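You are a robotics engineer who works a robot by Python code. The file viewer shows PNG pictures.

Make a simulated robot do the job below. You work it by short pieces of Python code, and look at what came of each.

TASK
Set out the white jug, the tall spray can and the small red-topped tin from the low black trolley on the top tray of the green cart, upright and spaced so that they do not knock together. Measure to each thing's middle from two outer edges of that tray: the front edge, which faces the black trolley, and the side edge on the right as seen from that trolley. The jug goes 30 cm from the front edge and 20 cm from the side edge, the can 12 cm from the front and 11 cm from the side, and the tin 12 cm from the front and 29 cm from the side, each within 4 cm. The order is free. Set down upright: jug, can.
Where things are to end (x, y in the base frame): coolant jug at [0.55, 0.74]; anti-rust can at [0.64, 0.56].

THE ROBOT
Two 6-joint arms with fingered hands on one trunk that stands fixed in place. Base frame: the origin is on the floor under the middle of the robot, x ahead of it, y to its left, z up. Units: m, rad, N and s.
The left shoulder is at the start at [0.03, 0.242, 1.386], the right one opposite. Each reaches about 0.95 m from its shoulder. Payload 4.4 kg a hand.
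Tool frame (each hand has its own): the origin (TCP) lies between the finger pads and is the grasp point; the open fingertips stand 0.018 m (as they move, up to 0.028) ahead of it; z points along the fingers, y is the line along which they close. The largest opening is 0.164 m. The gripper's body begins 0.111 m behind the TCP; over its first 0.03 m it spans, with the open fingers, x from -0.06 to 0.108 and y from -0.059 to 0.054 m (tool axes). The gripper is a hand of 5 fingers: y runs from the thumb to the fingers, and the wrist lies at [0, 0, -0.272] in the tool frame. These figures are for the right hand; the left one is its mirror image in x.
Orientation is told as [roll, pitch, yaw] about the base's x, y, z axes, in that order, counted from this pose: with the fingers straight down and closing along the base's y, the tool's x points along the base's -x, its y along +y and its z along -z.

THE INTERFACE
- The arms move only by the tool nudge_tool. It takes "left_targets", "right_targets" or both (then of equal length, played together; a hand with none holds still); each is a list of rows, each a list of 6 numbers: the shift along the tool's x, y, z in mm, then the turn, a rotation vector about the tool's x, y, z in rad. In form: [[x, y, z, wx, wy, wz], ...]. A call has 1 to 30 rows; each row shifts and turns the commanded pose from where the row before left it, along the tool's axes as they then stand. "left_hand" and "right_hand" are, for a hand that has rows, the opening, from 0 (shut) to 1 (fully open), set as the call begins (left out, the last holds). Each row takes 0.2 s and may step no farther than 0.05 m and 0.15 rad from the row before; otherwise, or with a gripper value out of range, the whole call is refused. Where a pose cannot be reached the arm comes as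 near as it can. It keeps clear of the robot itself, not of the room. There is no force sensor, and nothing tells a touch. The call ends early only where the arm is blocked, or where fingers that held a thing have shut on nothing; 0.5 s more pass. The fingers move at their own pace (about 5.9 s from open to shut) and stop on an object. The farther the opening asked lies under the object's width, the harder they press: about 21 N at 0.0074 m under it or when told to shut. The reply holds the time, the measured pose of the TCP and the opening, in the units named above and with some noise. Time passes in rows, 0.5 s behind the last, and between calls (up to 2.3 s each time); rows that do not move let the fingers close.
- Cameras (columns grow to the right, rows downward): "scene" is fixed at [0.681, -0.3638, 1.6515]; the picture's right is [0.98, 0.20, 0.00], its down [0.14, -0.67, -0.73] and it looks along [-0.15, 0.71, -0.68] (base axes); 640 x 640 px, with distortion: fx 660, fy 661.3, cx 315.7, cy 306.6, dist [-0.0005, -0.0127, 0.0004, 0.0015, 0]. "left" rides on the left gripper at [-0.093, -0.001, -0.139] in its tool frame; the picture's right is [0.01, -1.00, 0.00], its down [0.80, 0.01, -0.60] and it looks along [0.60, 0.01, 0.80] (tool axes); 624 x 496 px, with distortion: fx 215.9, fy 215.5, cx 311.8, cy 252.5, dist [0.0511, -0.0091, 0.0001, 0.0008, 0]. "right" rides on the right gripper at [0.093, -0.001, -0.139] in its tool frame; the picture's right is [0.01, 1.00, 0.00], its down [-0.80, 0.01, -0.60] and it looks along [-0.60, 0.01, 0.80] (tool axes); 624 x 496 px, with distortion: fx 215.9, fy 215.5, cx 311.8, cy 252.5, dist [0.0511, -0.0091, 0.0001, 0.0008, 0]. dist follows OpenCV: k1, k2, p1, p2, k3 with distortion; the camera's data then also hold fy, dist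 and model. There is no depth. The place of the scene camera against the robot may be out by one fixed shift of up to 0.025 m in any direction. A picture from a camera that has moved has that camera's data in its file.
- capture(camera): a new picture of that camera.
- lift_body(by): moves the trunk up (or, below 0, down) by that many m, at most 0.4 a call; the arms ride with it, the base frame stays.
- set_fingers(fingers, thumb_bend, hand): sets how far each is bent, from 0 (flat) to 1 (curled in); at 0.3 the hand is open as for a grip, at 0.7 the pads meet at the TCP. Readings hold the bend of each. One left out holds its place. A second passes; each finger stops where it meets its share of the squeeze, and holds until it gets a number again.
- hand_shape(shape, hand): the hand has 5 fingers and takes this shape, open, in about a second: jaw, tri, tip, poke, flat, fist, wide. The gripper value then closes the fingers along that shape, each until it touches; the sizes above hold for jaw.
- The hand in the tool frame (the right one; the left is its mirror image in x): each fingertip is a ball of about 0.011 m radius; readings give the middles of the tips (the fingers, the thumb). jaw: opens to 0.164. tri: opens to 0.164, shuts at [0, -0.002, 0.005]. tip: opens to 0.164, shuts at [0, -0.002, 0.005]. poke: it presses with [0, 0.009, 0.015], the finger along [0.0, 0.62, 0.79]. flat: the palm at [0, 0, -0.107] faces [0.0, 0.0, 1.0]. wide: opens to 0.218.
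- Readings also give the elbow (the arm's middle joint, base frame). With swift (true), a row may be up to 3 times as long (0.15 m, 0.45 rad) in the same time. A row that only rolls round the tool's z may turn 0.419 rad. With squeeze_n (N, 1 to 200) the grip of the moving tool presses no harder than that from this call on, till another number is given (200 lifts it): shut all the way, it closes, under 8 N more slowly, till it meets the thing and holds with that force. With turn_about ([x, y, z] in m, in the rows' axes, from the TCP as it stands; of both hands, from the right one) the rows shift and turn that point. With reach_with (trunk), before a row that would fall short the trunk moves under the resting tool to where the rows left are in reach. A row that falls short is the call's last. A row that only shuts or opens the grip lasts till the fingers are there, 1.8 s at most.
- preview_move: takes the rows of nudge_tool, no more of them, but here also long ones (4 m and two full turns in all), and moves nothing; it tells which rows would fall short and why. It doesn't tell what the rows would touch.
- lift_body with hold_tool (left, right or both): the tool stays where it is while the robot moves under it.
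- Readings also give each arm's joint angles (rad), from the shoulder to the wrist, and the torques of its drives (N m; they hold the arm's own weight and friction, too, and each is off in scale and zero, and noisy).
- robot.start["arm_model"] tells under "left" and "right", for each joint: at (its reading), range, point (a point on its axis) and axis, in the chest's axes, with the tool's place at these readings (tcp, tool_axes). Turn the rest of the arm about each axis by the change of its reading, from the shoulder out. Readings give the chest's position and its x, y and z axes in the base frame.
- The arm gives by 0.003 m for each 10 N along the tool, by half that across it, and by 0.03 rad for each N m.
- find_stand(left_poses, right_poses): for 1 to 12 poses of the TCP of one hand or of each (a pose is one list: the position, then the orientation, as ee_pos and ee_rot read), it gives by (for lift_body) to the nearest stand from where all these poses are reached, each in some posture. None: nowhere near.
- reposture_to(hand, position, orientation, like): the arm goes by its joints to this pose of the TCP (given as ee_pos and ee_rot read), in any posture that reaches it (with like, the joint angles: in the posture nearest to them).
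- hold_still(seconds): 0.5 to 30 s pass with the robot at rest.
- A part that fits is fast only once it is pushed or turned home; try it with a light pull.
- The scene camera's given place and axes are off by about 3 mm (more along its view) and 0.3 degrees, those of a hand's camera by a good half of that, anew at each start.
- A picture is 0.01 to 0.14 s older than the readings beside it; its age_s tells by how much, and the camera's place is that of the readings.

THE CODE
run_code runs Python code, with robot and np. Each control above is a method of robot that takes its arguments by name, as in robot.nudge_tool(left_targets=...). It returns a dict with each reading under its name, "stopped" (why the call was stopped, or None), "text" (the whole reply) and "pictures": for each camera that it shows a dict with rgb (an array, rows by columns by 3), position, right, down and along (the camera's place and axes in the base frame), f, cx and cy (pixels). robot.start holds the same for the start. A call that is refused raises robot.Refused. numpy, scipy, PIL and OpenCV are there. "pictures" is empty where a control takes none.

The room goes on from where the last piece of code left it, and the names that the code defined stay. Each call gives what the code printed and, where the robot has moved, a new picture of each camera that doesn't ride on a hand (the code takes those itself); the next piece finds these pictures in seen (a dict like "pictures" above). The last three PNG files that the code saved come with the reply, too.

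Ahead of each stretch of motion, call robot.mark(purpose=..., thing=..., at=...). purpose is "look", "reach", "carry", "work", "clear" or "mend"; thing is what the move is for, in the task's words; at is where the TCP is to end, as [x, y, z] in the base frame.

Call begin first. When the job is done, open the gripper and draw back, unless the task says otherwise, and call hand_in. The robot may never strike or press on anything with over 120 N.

Request:
begin()

```text
The code runs in /workdir/runs/start0.
t: 0.0
left_ee_pos: [0.4521, 0.5026, 1.1387]
left_ee_rot: [-0.007, -0.012, 0.0]
left_grip_width: 0.164
left_shape: jaw
left_bend: [0.3, 0.3]
left_fingertips: [[-0.0427, 0.0933, 0.0064], [-0.0131, 0.0924, 0.006], [0.0143, 0.0921, 0.0067], [0.0431, 0.0931, 0.0061], [-0.0002, -0.0974, 0.0036]]
left_joint angles: [0.414, 1.189, 0.0, 1.735, -1.859, 1.995, -1.272]
left_joint torques: [14.0, 17.16, -0.3, 2.89, -0.2, 0.04, -0.03]
left_elbow: [0.1493, 0.5586, 1.2856]
right_ee_pos: [0.6622, -0.2414, 0.9607]
right_ee_rot: [-0.002, 0.001, -0.002]
right_grip_width: 0.1639
right_shape: jaw
right_bend: [0.3, 0.3]
right_fingertips: [[0.0431, 0.0933, 0.0067], [0.0143, 0.0928, 0.0064], [-0.0143, 0.0928, 0.0067], [-0.0441, 0.0926, 0.0068], [-0.0008, -0.0955, 0.0034]]
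right_joint angles: [0.892, 0.227, 0.0, 0.927, 0.26, -1.787, -1.454]
right_joint torques: [25.28, 6.97, 1.2, 8.67, -0.25, 0.3, -0.21]
right_elbow: [0.3325, -0.2743, 1.1958]
trunk travel left (down, up): [-0.636, 0.106]
chest position: [0.009, 0.003, 1.382]
chest axes: [[1.0, 0.0, -0.009], [0.0, 1.0, -0.0024], [0.009, 0.0024, 1.0]]
at 0 s; pictures: scene
```

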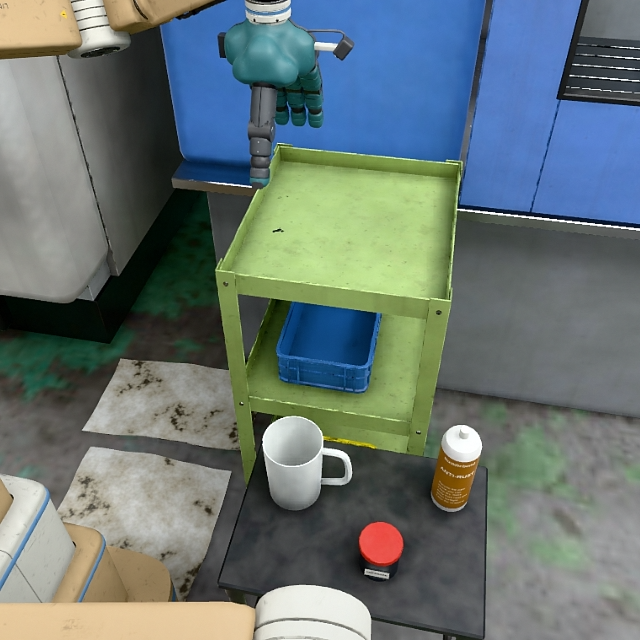

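```python
from PIL import Image
import cv2, json
print(robot.start.keys())
print(robot.start['arm_model'])
pics={}
for c in ['scene','left','right']:
    r=robot.capture(camera=c)
    p=r['pictures'][c]
    pics[c]=p
    print(c,{k:v for k,v in p.items() if k!='rgb'})
    Image.fromarray(p['rgb']).resize((p['rgb'].shape[1]*2,p['rgb'].shape[0]*2),Image.LANCZOS).save(f'{c}0.png')
```

```text
dict_keys(['stopped', 'text', 't', 'left_ee_pos', 'left_ee_rot', 'left_grip_width', 'left_shape', 'left_bend', 'left_fingertips', 'left_joint angles', 'left_joint torques', 'left_elbow', 'right_ee_pos', 'right_ee_rot', 'right_grip_width', 'right_shape', 'right_bend', 'right_fingertips', 'right_joint angles', 'right_joint torques', 'right_elbow', 'trunk travel left (down, up)', 'chest position', 'chest axes', 'pictures', 'arm_model'])
{'left': {'at': [0.41294, 1.18839, 0.0, 1.73573, -1.85843, 1.99526, -1.272], 'range': [[-1.15192, 2.96706], [-0.40143, 2.56563], [0.0, 0.0], [0.03491, 2.51327], [-2.86234, 2.86234], [-2.00713, 2.00713], [-3.00197, 3.00197]], 'point': [[0.0107, 0.1671, 0.0015], [0.0192, 0.2385, 0.0035], [0.0463, 0.3354, -0.0303], [0.1376, 0.5576, -0.0972], [0.2398, 0.5569, -0.0593], [0.4304, 0.4974, 0.0375], [0.4319, 0.4973, -0.0175]], 'axis': [[0.002, -0.9546, -0.2978], [0.9134, -0.1195, 0.3892], [0.0, 0.0, 0.0], [0.3172, -0.3903, -0.8643], [-0.8591, 0.2677, -0.4362], [0.2952, 0.9554, 0.0051], [-0.0272, 0.003, 0.9996]], 'slides': [False, False, False, False, False, False, False], 'tcp': [0.4378, 0.4966, -0.2344], 'tool_axes': [[-0.9996, 0.0008, -0.0272], [0.0009, 1.0, -0.003], [0.0272, -0.003, -0.9996]]}, 'right': {'at': [0.89169, 0.22742, 0.0, 0.92607, 0.26023, -1.78652, -1.45386], 'range': [[-1.15192, 2.96706], [-0.40143, 2.56563], [0.0, 0.0], [0.03491, 2.51327], [-2.86234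, 2.86234], [-2.00713, 2.00713], [-3.00197, 3.00197]], 'point': [[0.0107, -0.1737, 0.0007], [0.0272, -0.2434, 0.0082], [0.11, -0.2555, -0.057], [0.3223, -0.2768, -0.1862], [0.431, -0.2719, -0.1913], [0.6456, -0.2467, -0.1406], [0.6464, -0.2465, -0.1956]], 'axis': [[-0.002, -0.956, 0.2932], [-0.6231, -0.2282, -0.7481], [0.0, 0.0, 0.0], [0.0548, -0.9669, 0.2492], [0.9669, 0.1137, 0.2284], [0.1171, -0.9931, -0.0013], [0.0145, 0.003, -0.9999]], 'slides': [False, False, False, False, False, False, False], 'tcp': [0.6495, -0.2459, -0.4126], 'tool_axes': [[-0.9999, -0.0003, -0.0145], [-0.0004, 1.0, 0.003], [0.0145, 0.003, -0.9999]]}}
scene {'position': array([ 0.681 , -0.3638,  1.6515]), 'right': array([0.9795, 0.2016, 0.    ]), 'down': array([ 0.1379, -0.6697, -0.7297]), 'along': array([-0.1471,  0.7147, -0.6837]), 'f': 660.0, 'cx': 315.7, 'cy': 306.6, 'fy': 661.3, 'dist': array([-0.0005, -0.0127,  0.0004,  0.0015,  0.    ]), 'model': 'radial', 'age_s': 0.044}
left {'position': array([0.5431, 0.502 , 1.2787]), 'right': array([-0.0128, -0.9999,  0.0094]), 'down': array([-0.8072,  0.016 ,  0.5901]), 'along': array([-0.5901, -0.    , -0.8073]), 'f': 215.9, 'cx': 311.8, 'cy': 252.5, 'fy': 215.5, 'dist': array([ 0.0511, -0.0091,  0.0001,  0.0008,  0.    ]), 'model': 'radial', 'age_s': 0.028}
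right {'position': array([ 0.5695, -0.2411,  1.0981]), 'right': array([-0.0128,  0.9999, -0.0013]), 'down': array([0.8014, 0.011 , 0.5981]), 'along': array([ 0.598 ,  0.0066, -0.8014]), 'f': 215.9, 'cx': 311.8, 'cy': 252.5, 'fy': 215.5, 'dist': array([ 0.0511, -0.0091,  0.0001,  0.0008,  0.    ]), 'model': 'radial', 'age_s': 0.034}
at 0 s; pictures: scene0.png, left0.png, right0.png
```

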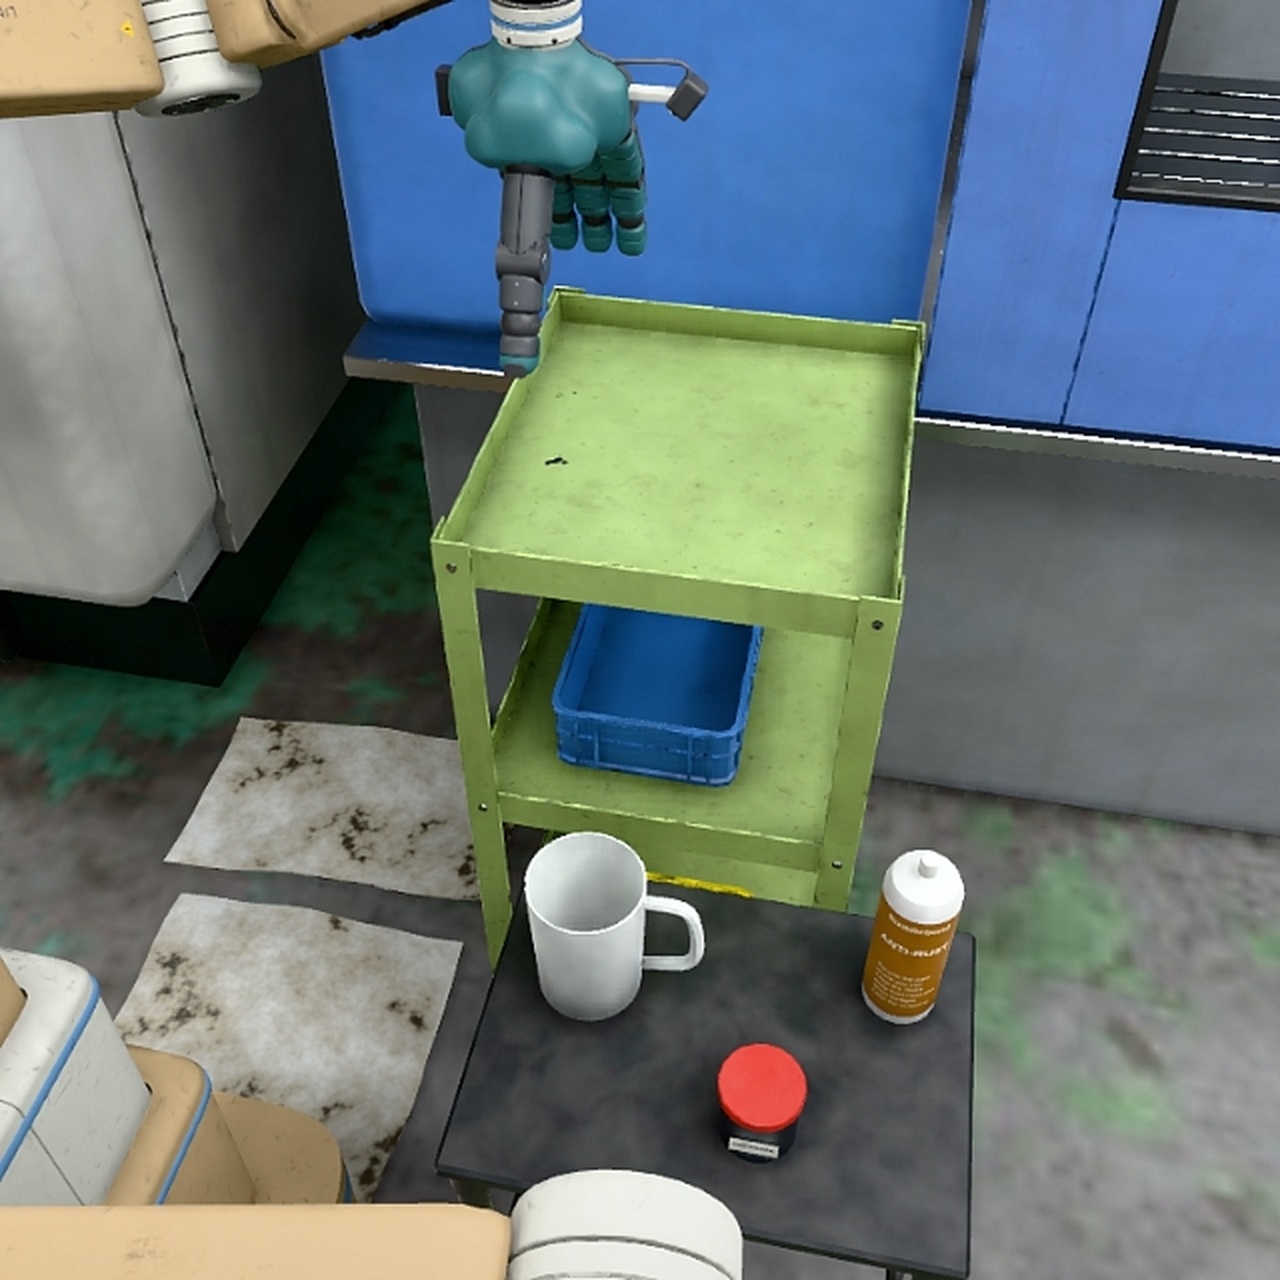

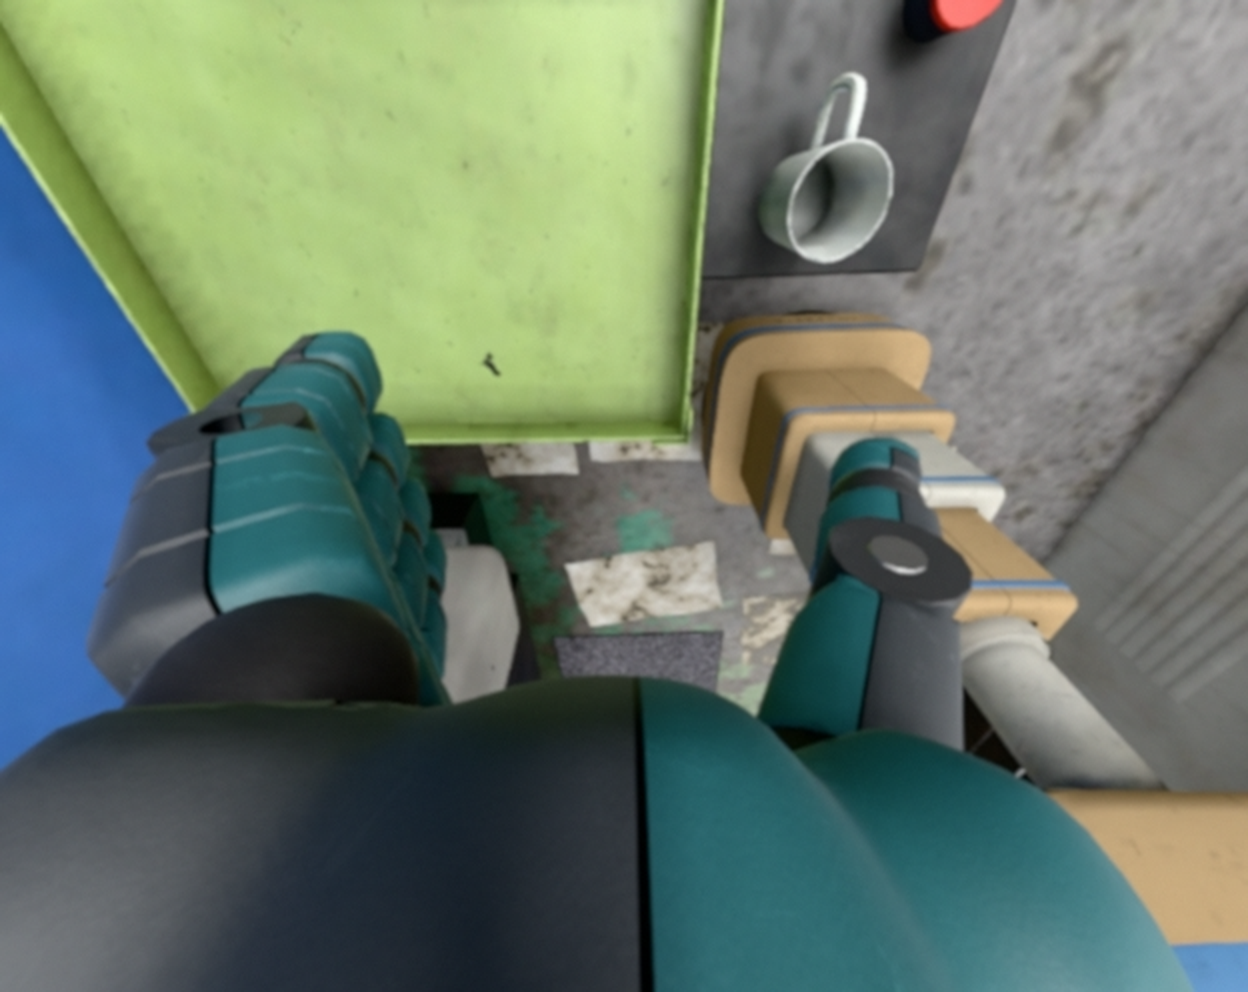

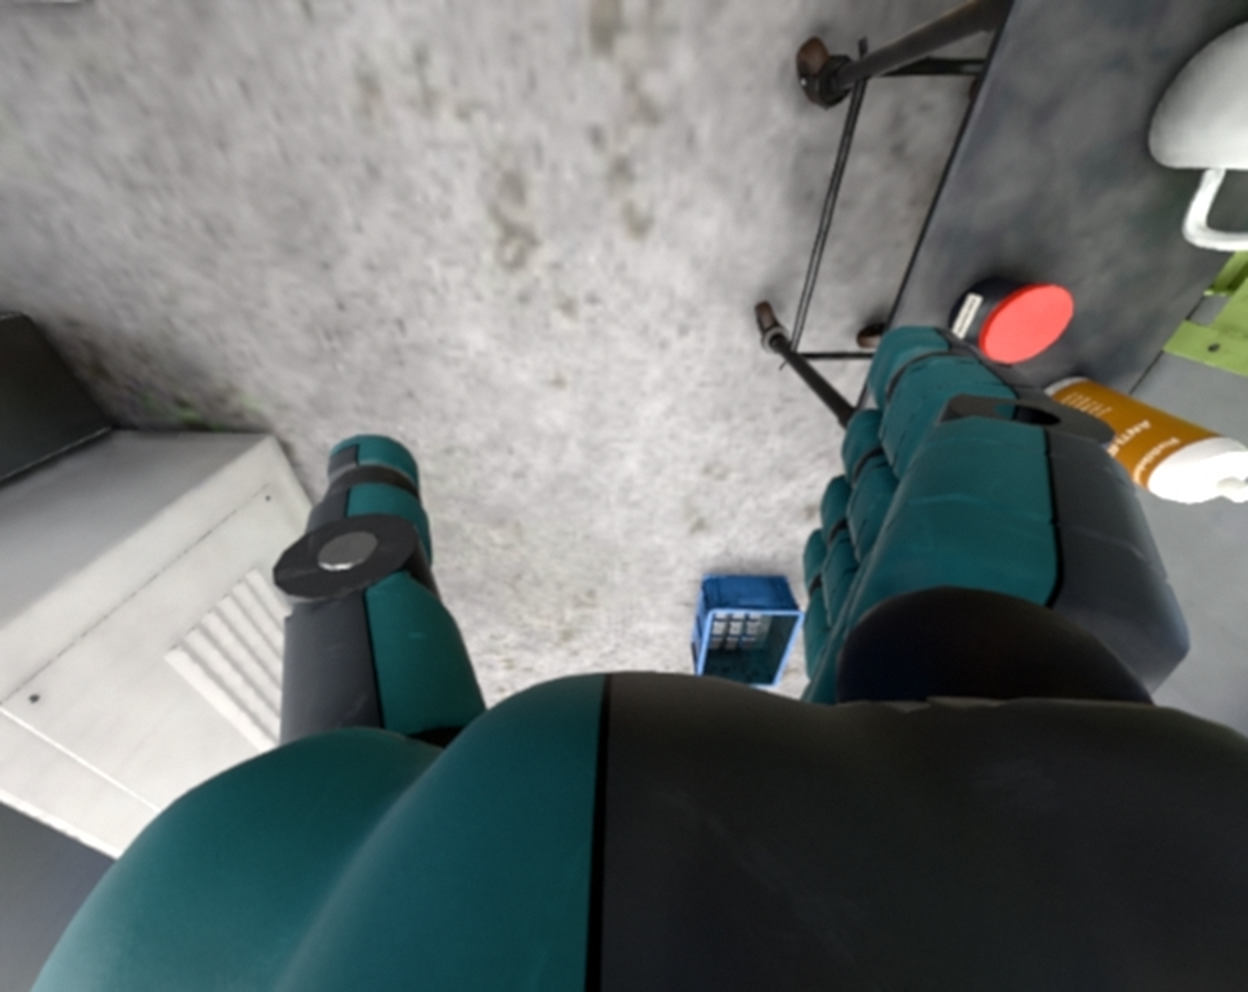

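```python
from PIL import ImageDraw
from scipy.spatial.transform import Rotation as Rot
from scipy.optimize import least_squares
def K(p): return np.array([[p['f'],0,p['cx']],[0,p.get('fy',p['f']),p['cy']],[0,0,1.]])
def Rc(p): return np.array([p['right'],p['down'],p['along']]).T
def ray(p,uv):
    n=cv2.undistortPoints(np.array([[uv]],float),K(p),np.array(p['dist'],float))[0,0]
    d=Rc(p)@np.array([n[0],n[1],1]); return np.array(p['position'],float),d/np.linalg.norm(d)
def proj(p,X):
    X=np.atleast_2d(np.array(X,float)); c=(X-p['position'])@Rc(p)
    x=c[:,0]/c[:,2];y=c[:,1]/c[:,2];k1,k2,p1,p2,k3=p['dist'];r2=x*x+y*y
    s=1+k1*r2+k2*r2*r2+k3*r2**3
    xd=x*s+2*p1*x*y+p2*(r2+2*x*x); yd=y*s+p1*(r2+2*y*y)+2*p2*x*y
    return np.c_[p['f']*xd+p['cx'],p.get('fy',p['f'])*yd+p['cy']]
def onz(p,uv,z):
    o,d=ray(p,uv); return o+d*(z-o[2])/d[2]
def tri(obs):
    A=np.zeros((3,3));b=np.zeros(3)
    for p,uv in obs:
        o,d=ray(p,uv);M=np.eye(3)-np.outer(d,d);A+=M;b+=M@o
    X=np.linalg.solve(A,b)
    return X,[round(float(np.linalg.norm(np.cross(X-ray(p,uv)[0],ray(p,uv)[1]))),4) for p,uv in obs]
def crop(p,box,name,s=6,pts=None,grid=10,lines=None):
    x0,y0,x1,y1=box
    im=Image.fromarray(p['rgb']).crop(box).resize(((x1-x0)*s,(y1-y0)*s),Image.BICUBIC)
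    d=ImageDraw.Draw(im)
    f=lambda u,v:((u-x0+.5)*s,(v-y0+.5)*s)
    if grid:
        for u in range(-(-x0//grid)*grid,x1,grid):
            d.line([f(u,y0-.5),f(u,y0+1)],fill=(255,255,0)); 
            if u%(2*grid)==0: d.text(f(u,y0+1),str(u),fill=(255,0,255))
            for v in range(-(-y0//grid)*grid,y1,grid):
                a,b=f(u,v); d.ellipse([a-1,b-1,a+1,b+1],fill=(255,0,255))
        for v in range(-(-y0//grid)*grid,y1,grid):
            if v%(2*grid)==0: d.text(f(x0,v),str(v),fill=(255,0,255))
    if pts is not None:
        for u,v in pts:
            a,b=f(u,v); d.ellipse([a-1.5,b-1.5,a+1.5,b+1.5],fill=(0,255,255))
    if lines is not None:
        for L in lines: d.line([f(*q) for q in L],fill=(255,0,0))
    im.save(name)
S,L,R_=pics['scene'],pics['left'],pics['right']
crop(S,(205,130,475,325),'a.png',5)
crop(S,(205,400,500,640),'b.png',5)
crop(L,(320,0,520,240),'c.png',5)
```

```text
at 0 s; pictures: a.png, b.png, c.png
```

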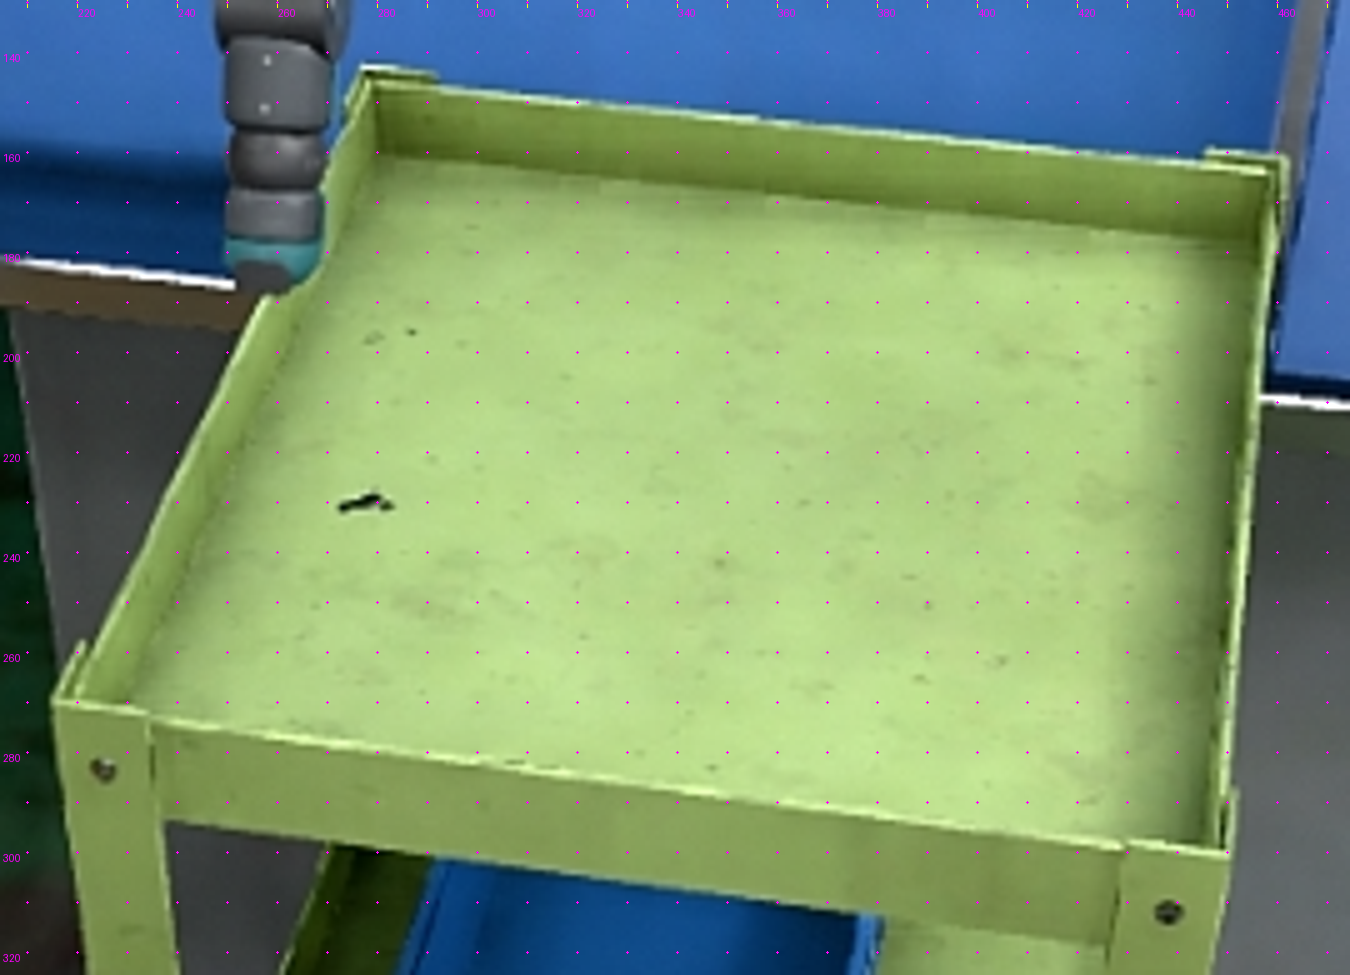

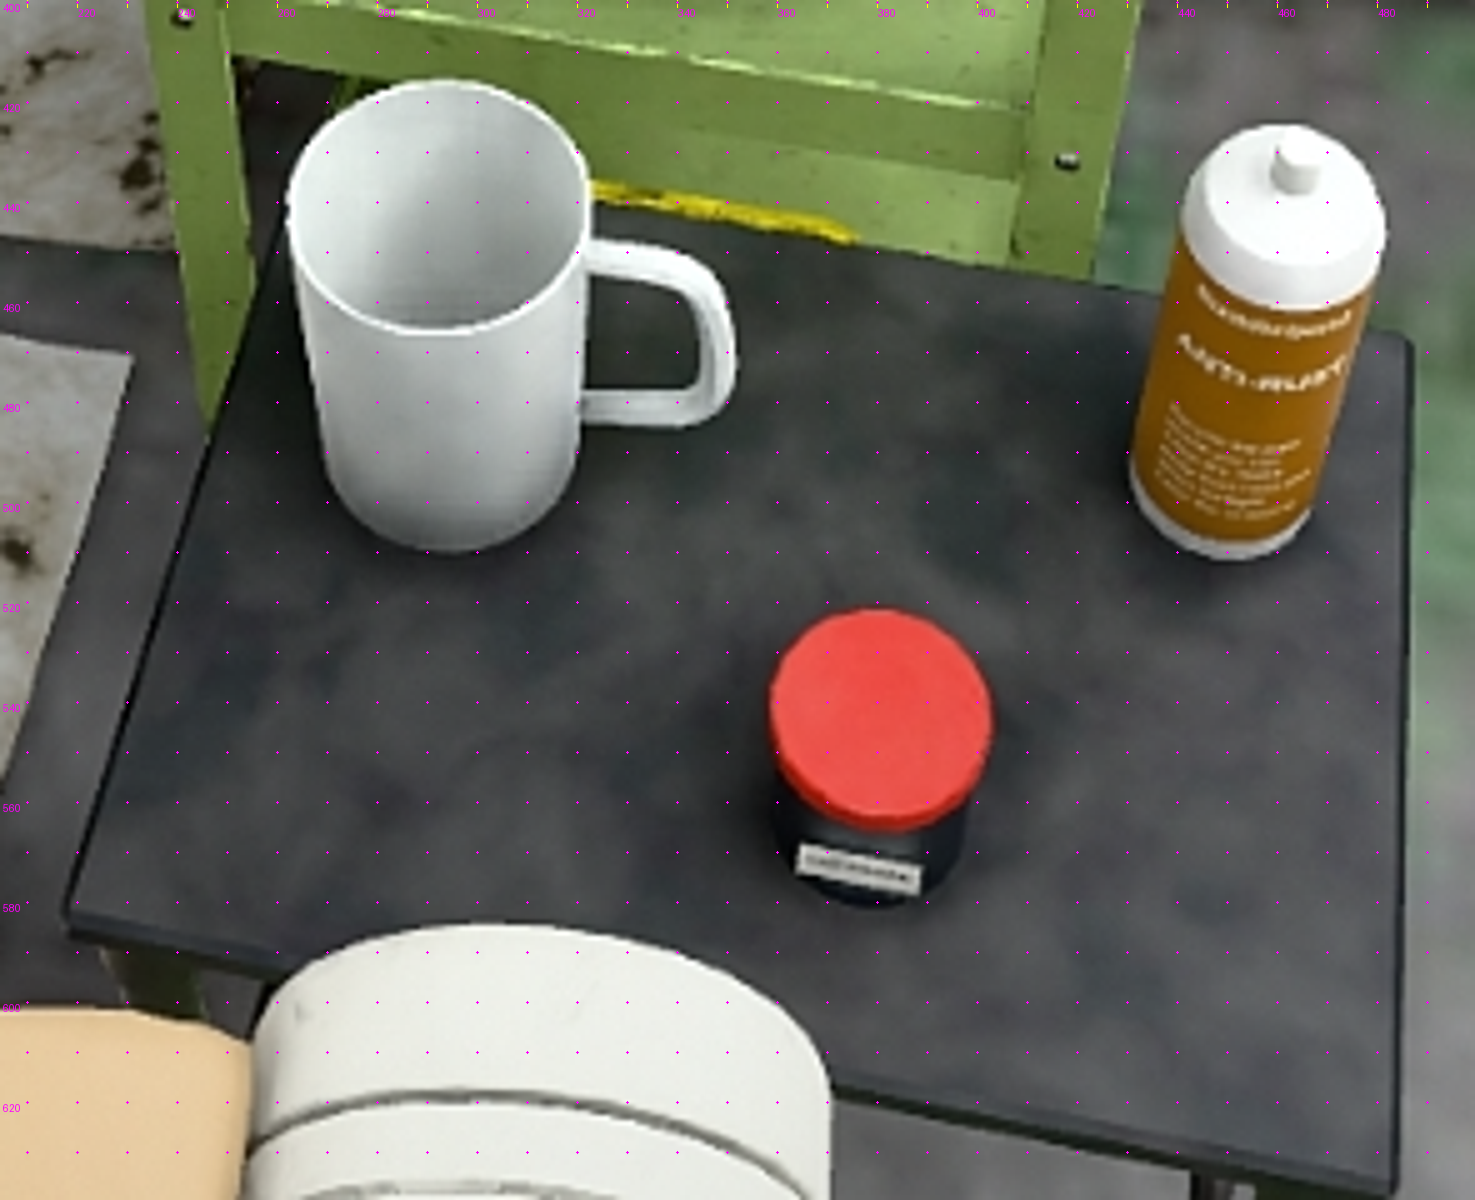

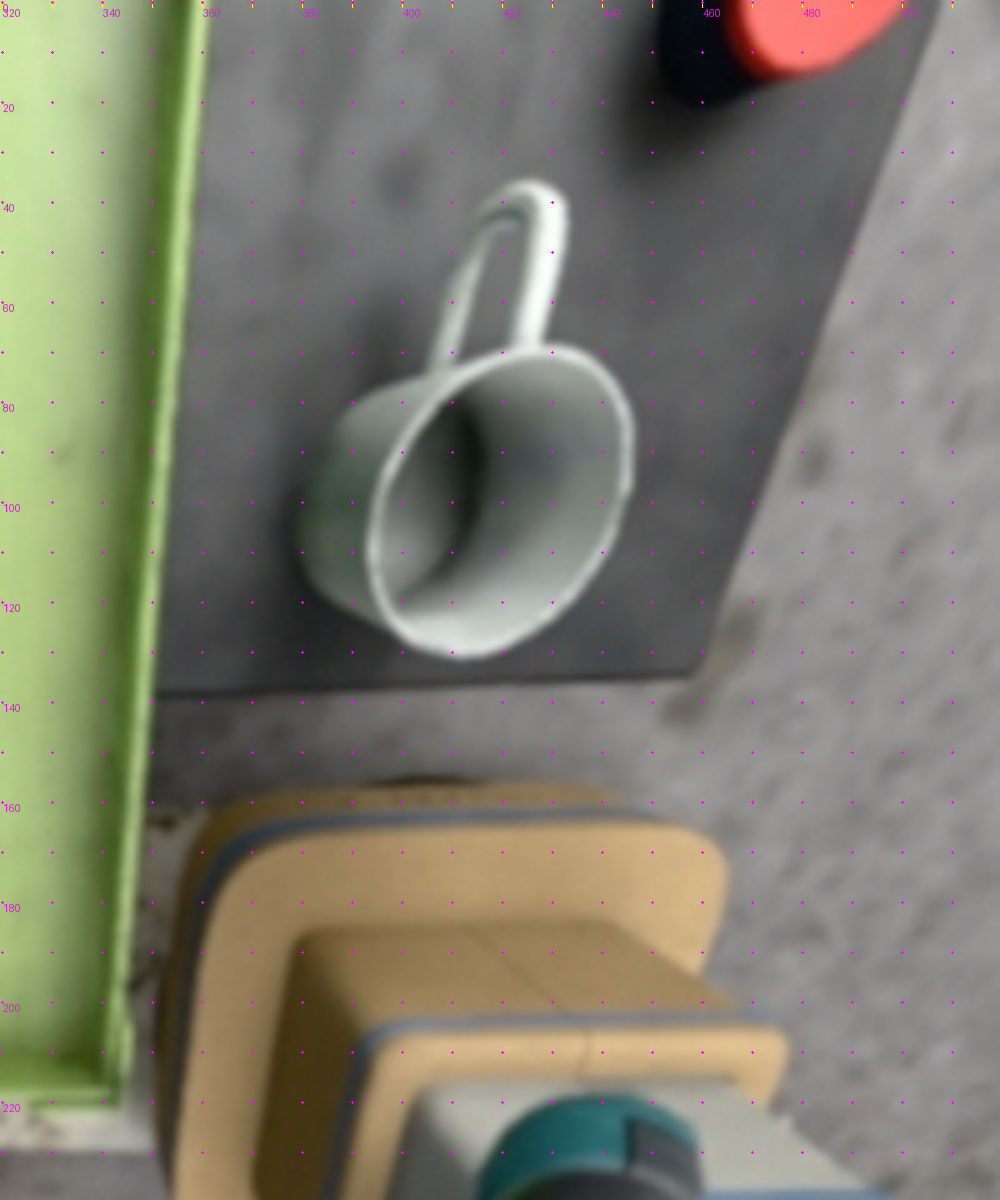

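```python
crop(R_,(420,0,624,270),'a.png',5)
crop(L,(180,60,380,240),'b.png',6)
crop(S,(210,0,370,200),'c.png',6)
def pose(r,h): 
    e=r[h+'_ee_rot']; return np.array(r[h+'_ee_pos'],float), Rot.from_euler('xyz',e).as_matrix()@np.diag([-1,1,-1.])
p,Rm=pose(robot.start,'left')
print(Rm)
tips=p+np.array(robot.start['left_fingertips'])@Rm.T
print(tips,proj(S,tips))
crop(S,(210,0,370,200),'c.png',6,pts=proj(S,tips))
```

```text
[[-9.99928001e-01  8.39972980e-05  1.19994180e-02]
 [-6.77626358e-21  9.99975500e-01 -6.99994283e-03]
 [-1.19997120e-02 -6.99943884e-03 -9.99903503e-01]]
[[0.49488156 0.59585291 1.13215996]
 [0.46527881 0.59495574 1.13221103]
 [0.43788916 0.59465084 1.1311844 ]
 [0.40908412 0.59565502 1.13143175]
 [0.452335   0.40517719 1.13578449]] [[322.6672042  127.53994842]
 [304.68775569 126.00058605]
 [288.25906285 125.03922245]
 [271.29927806 122.91125093]
 [267.12871696 186.3869039 ]]
at 0 s; pictures: a.png, b.png, c.png
```

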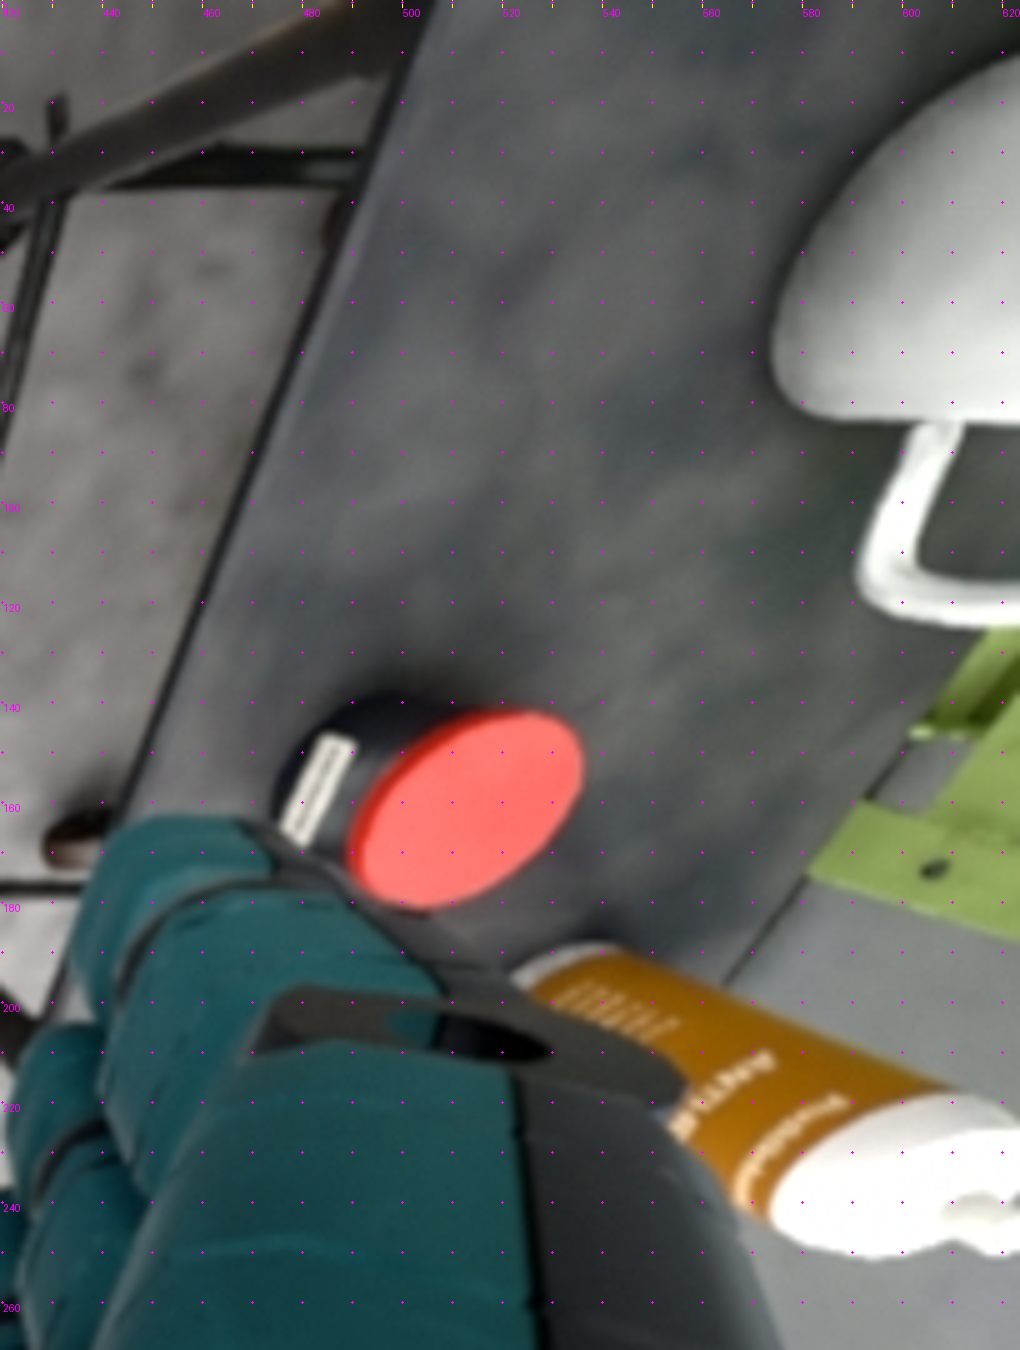

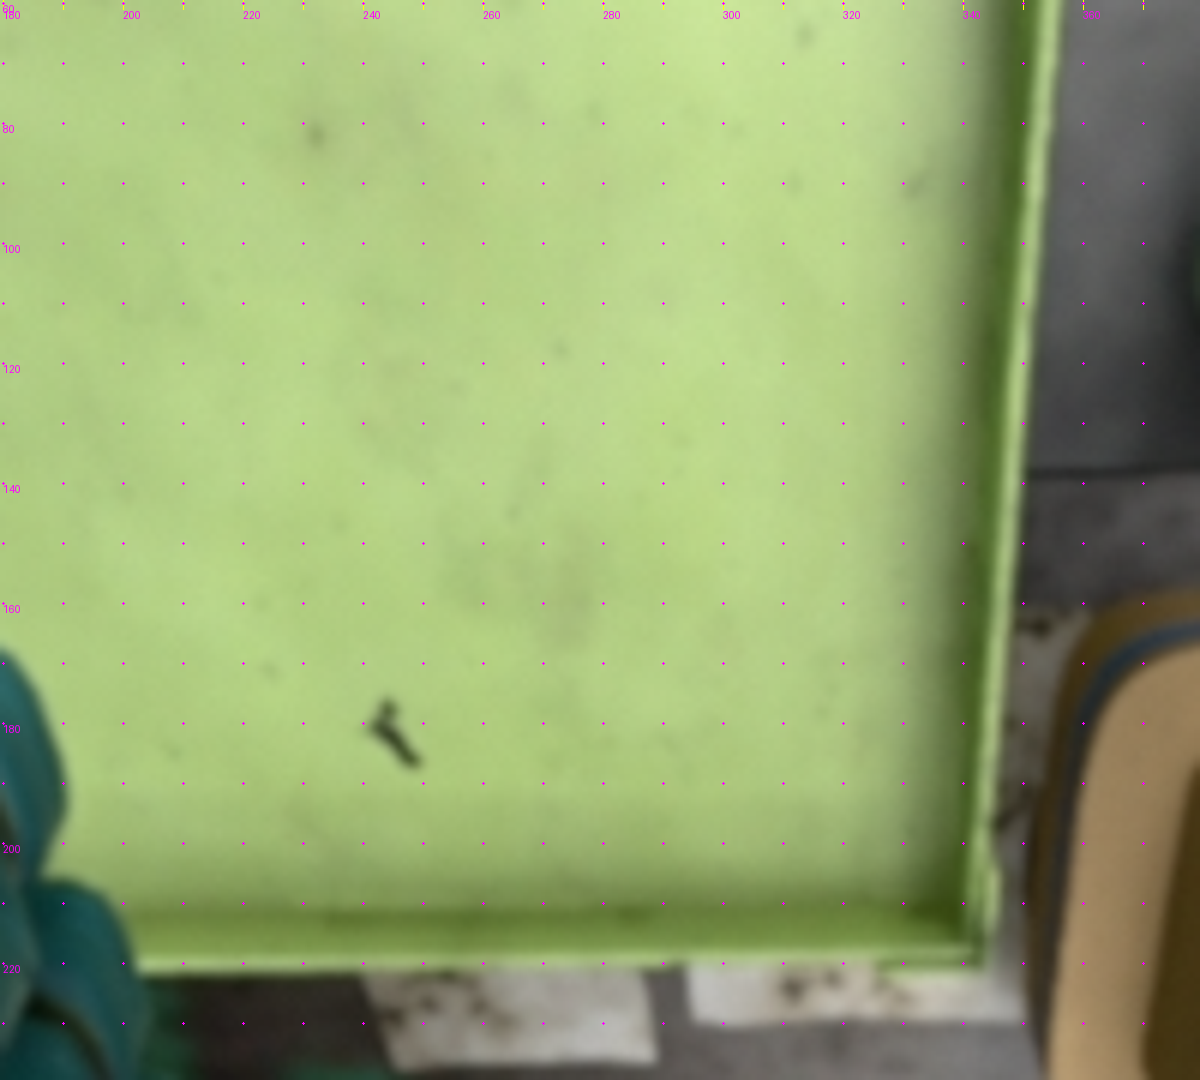

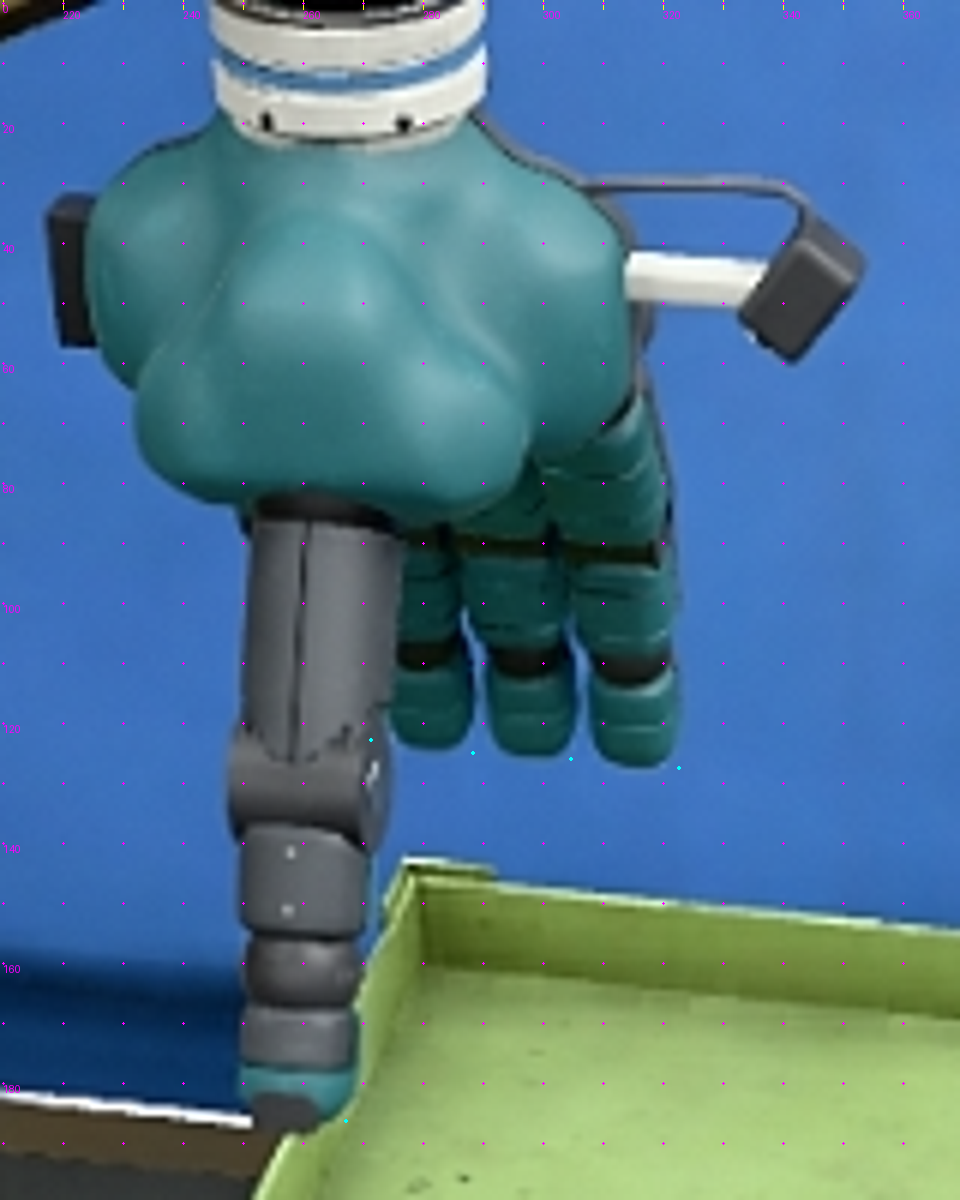

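```python
tipobs=[(0,(315.3,120.5)),(1,(297.8,118.5)),(2,(281,117.2)),(4,(259.5,180.5))]
cor={'markL':[('S',(272.8,231.2)),('L',(248.5,186.3))],
'markB':[('S',(281.8,230.6)),('L',(244.2,177.5))],
'spot':[('S',(348.5,242.2)),('L',(232.2,82))],
'trayFL':[('S',(215.5,270)),('L',(343.7,221))],
'trolFL':[('S',(218,582)),('L',(458,135))],
'labTL':[('S',(364.2,568)),('R',(491,147.8))],
'labBL':[('S',(363.5,573.8)),('R',(485,146))],
'labTR':[('S',(388.7,572.5)),('R',(480.5,168.8))],
'bolt':[('S',(418,431.7)),('R',(606.5,173.3))],
}
def adj(p,x):
    q=dict(p);q['position']=np.array(p['position'])+x[:3];M=Rot.from_rotvec(x[3:6]).as_matrix()
    for k in['right','down','along']:q[k]=M@np.array(p[k])
    return q
names=list(cor)
cams0={'S':S,'L':L,'R':R_}
X0=np.array([tri([(cams0[c],uv) for c,uv in cor[n]])[0] for n in names])
rimS=[(262,441),(294,415.5),(323,440),(292,466.5),(270,424.5),(315,423.5),(312,460.5),(270,458.5)]
rimL=[(446.3,88),(428,68),(393,109),(412,131.3),(401,83),(438,115)]
lidS=[(358.5,541),(380,521.2),(403,543),(381,562.8),(365,526.5),(397,528)]
lidR=[(536.3,153),(525,141.7),(491.3,172),(502,181.3),(504,151),(524,172)]
def circ(c,r,n=720):
    t=np.linspace(0,2*np.pi,n);return np.c_[c[0]+r*np.cos(t),c[1]+r*np.sin(t),np.full(n,c[2])]
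def cres(p,pts,c):
    out=[]
    for uv in pts:
        P=onz(p,uv,c[2]); d=P[:2]-c[:2]; Q=np.r_[c[:2]+d/np.linalg.norm(d)*c[3],c[2]]
        out.append(np.linalg.norm(proj(p,Q)[0]-uv)*np.sign(np.linalg.norm(d)-c[3]))
    return out
def res(x):
    cs={'S':adj(S,x[:6]),'L':adj(L,x[6:12]),'R':adj(R_,x[12:18])}
    r=list(x[:3]/.014)+list(x[3:6]/.004)+list(x[6:9]/.002)+list(x[9:12]/.004)+list(x[12:15]/.002)+list(x[15:18]/.004)
    for i,uv in tipobs:r+=list((proj(cs['S'],tips[i])[0]-uv)/1.0)
    X=x[26:].reshape(-1,3)
    for n,P in zip(names,X):
        for c,uv in cor[n]:r+=list((proj(cs[c],P)[0]-uv)/.6)
    r+=cres(cs['S'],rimS,x[18:22])+cres(cs['L'],rimL,x[18:22])+cres(cs['S'],lidS,x[22:26])+cres(cs['R'],lidR,x[22:26])
    return np.array(r)
j0=tri([(S,(292.5,441)),(L,(419.5,100))])[0];t0=tri([(S,(380.7,542)),(R_,(514,161.5))])[0]
sol=least_squares(res,np.r_[np.zeros(18),j0,.05,t0,.035,X0.ravel()],x_scale=.01)
np.set_printoptions(precision=4,suppress=True,linewidth=160)
x=sol.x;print(x[:18].reshape(3,6));print('jug rim',x[18:22],'lid',x[22:26]);print(sol.fun)
for n,P in zip(names,x[26:].reshape(-1,3)):print(n,P)
cov=np.linalg.inv(sol.jac.T@sol.jac);print(np.sqrt(np.diag(cov)))
xS,xL,xR=x[:6],x[6:12],x[12:18]
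S1,L1,R1=adj(S,xS),adj(L,xL),adj(R_,xR)
```

```text
[[ 0.0103 -0.0024 -0.0052 -0.0041  0.001  -0.0028]
 [-0.      0.0001  0.0002  0.001  -0.0007  0.0002]
 [ 0.0003  0.0005  0.0001  0.0009 -0.0009  0.0001]]
jug rim [0.5202 0.2717 0.7127 0.0524] lid [0.69   0.1645 0.6284 0.0367]
[ 0.7338 -0.1732 -0.3732 -1.0353  0.2555 -0.7079 -0.0233  0.0393  0.1023  0.2564 -0.1661  0.0554  0.1375  0.2735  0.0322  0.2169 -0.2168  0.0294  0.3219
  0.0089 -0.1654  0.5366  0.2056  0.9421 -0.1237 -1.4527  0.1532  0.0558  0.0054  0.1488 -0.1141 -0.0359 -0.0058 -0.1041 -0.366   0.0232 -0.0546 -0.1941
  0.3365  0.1903 -0.0118  0.422  -0.2966 -0.0666 -0.0615 -0.4712 -0.1645 -0.1982 -0.2     0.1326 -0.2701 -0.3374 -0.3522  0.2213  0.3685  0.525   0.5944
 -0.3153 -0.0087 -0.0071 -0.0055  0.0068 -0.1882 -0.2921 -0.6072 -0.3507 -0.3749 -0.6344 -0.2378 -0.3936  0.3611  0.2791  0.0511  0.5434  1.3591  0.7002
 -0.122  -0.3323 -0.5006 -0.5943 -0.3523  0.2295  0.3155  0.3849  0.5659  0.349   0.0352 -0.0372]
markL [0.4064 0.6173 0.8814]
markB [0.4228 0.6217 0.8822]
spot [0.554  0.6112 0.8821]
trayFL [0.352  0.4422 0.9201]
trolFL [0.4332 0.0753 0.5608]
labTL [0.6689 0.1303 0.5972]
labBL [0.6687 0.1285 0.5804]
labTR [0.7095 0.1296 0.5984]
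bolt [0.7328 0.4453 0.5601]
[0.0035 0.0047 0.0038 0.0034 0.0034 0.0029 0.0015 0.0019 0.0017 0.0039 0.0031 0.0032 0.0019 0.002  0.002  0.0038 0.0038 0.0031 0.0018 0.0025 0.0041 0.0006
 0.0021 0.0071 0.0107 0.0007 0.0019 0.0036 0.0037 0.0019 0.0036 0.0037 0.0013 0.0033 0.0036 0.0019 0.0024 0.0028 0.0026 0.0028 0.0058 0.0021 0.0079 0.0131
 0.0021 0.0082 0.0139 0.0024 0.0075 0.0124 0.0025 0.0097 0.0114]
at 0 s; pictures: none, as the robot has not moved
```

```python
for n,uv in dict(FL=(215.5,270),FR=(450.5,300.3),BR=(462,161),BL=(277,143)).items(): print('post',n,onz(S1,uv,.920))
for n,uv in dict(F1=(236,273.7),F2=(428,298.7),R1=(449.3,290),R2=(458.5,170),B1=(294,147.3),B2=(444,162.6),L1=(222.5,261),L2=(256,191)).items(): print('rim',n,onz(S1,uv,.917))
for n,uv in dict(FL=(218,582),FR=(483,636),BR=(487,467),B=(380,449),L=(255,460)).items(): print('trolley',n,onz(S1,uv,.56))
def fitc(p,pts,z):
    P=np.array([onz(p,uv,z)[:2] for uv in pts])
    s=least_squares(lambda c:np.linalg.norm(P-c[:2],axis=1)-c[2],np.r_[P.mean(0)+[0,.02],.04]);return s.x
print('jug base',fitc(S1,[(269.5,493),(276,503),(294,510),(310,505),(319,494)],.56))
print('can base',fitc(S1,[(430.3,494),(434,503.5),(442,509.5),(451,511.3),(460,509.5),(467,502.5)],.56))
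print('tin base',fitc(S1,[(359.5,569),(367,578),(378,581),(389,578),(396.5,570)],.56))
def cyl(p,c,r,zs): return [proj(p,circ([c[0],c[1],z],r,60)) for z in zs]
cb=fitc(S1,[(430.3,494),(434,503.5),(442,509.5),(451,511.3),(460,509.5),(467,502.5)],.56)
for z in [.70,.72,.74,.75,.76,.77,.78]: print(z,onz(S1,(464.3,429.5),z),onz(S1,(461.2,445),z))
crop(S,(245,400,500,600),'a.png',5,lines=cyl(S1,cb,cb[2],[.56,.72,.735])+cyl(S1,x[18:20],x[21],[.56,.7127])+cyl(S1,x[22:24],x[25],[.56,.6284]))
crop(R_,(420,0,624,270),'b.png',5,lines=cyl(R1,cb,cb[2],[.56,.72,.735])+cyl(R1,x[18:20],x[21],[.56])+cyl(R1,x[22:24],x[25],[.56,.6284]))
print('handle',tri([(S1,(345,456)),(L1,(428,39))]),tri([(S1,(323,450.5)),(L1,(425,68))]),tri([(S1,(346,480)),(R1,(596,116))]))
```

```text
post FL [0.3515 0.4426 0.92  ]
post FR [0.7478 0.4448 0.92  ]
post BR [0.7485 0.8806 0.92  ]
post BL [0.3516 0.8775 0.92  ]
rim F1 [0.3873 0.4434 0.917 ]
rim F2 [0.712  0.4448 0.917 ]
rim R1 [0.7448 0.473  0.917 ]
rim R2 [0.7431 0.8488 0.917 ]
rim B1 [0.3907 0.8719 0.917 ]
rim B2 [0.7121 0.872  0.917 ]
rim L1 [0.3546 0.4714 0.917 ]
rim L2 [0.3545 0.6928 0.917 ]
trolley FL [0.4333 0.0756 0.56  ]
trolley FR [0.8669 0.0762 0.56  ]
trolley BR [0.8687 0.3897 0.56  ]
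trolley B [0.6638 0.3897 0.56  ]
trolley L [0.4313 0.3171 0.56  ]
jug base [0.5188 0.2763 0.048 ]
can base [0.8008 0.3163 0.0344]
tin base [0.6886 0.1642 0.0345]
0.7 [0.8061 0.3614 0.7   ] [0.8021 0.3278 0.7   ]
0.72 [0.8037 0.346  0.72  ] [0.7998 0.3131 0.72  ]
0.74 [0.8012 0.3306 0.74  ] [0.7974 0.2985 0.74  ]
0.75 [0.8   0.323 0.75 ] [0.7963 0.2911 0.75  ]
0.76 [0.7988 0.3153 0.76  ] [0.7951 0.2838 0.76  ]
0.77 [0.7976 0.3076 0.77  ] [0.7939 0.2765 0.77  ]
0.78 [0.7964 0.2999 0.78  ] [0.7928 0.2691 0.78  ]
handle (array([0.6131, 0.2739, 0.6902]), [0.0026, 0.0026]) (array([0.5735, 0.2705, 0.6996]), [0.0005, 0.0005]) (array([0.6143, 0.2741, 0.6157]), [0.0001, 0.0001])
at 0 s; pictures: a.png, b.png
```

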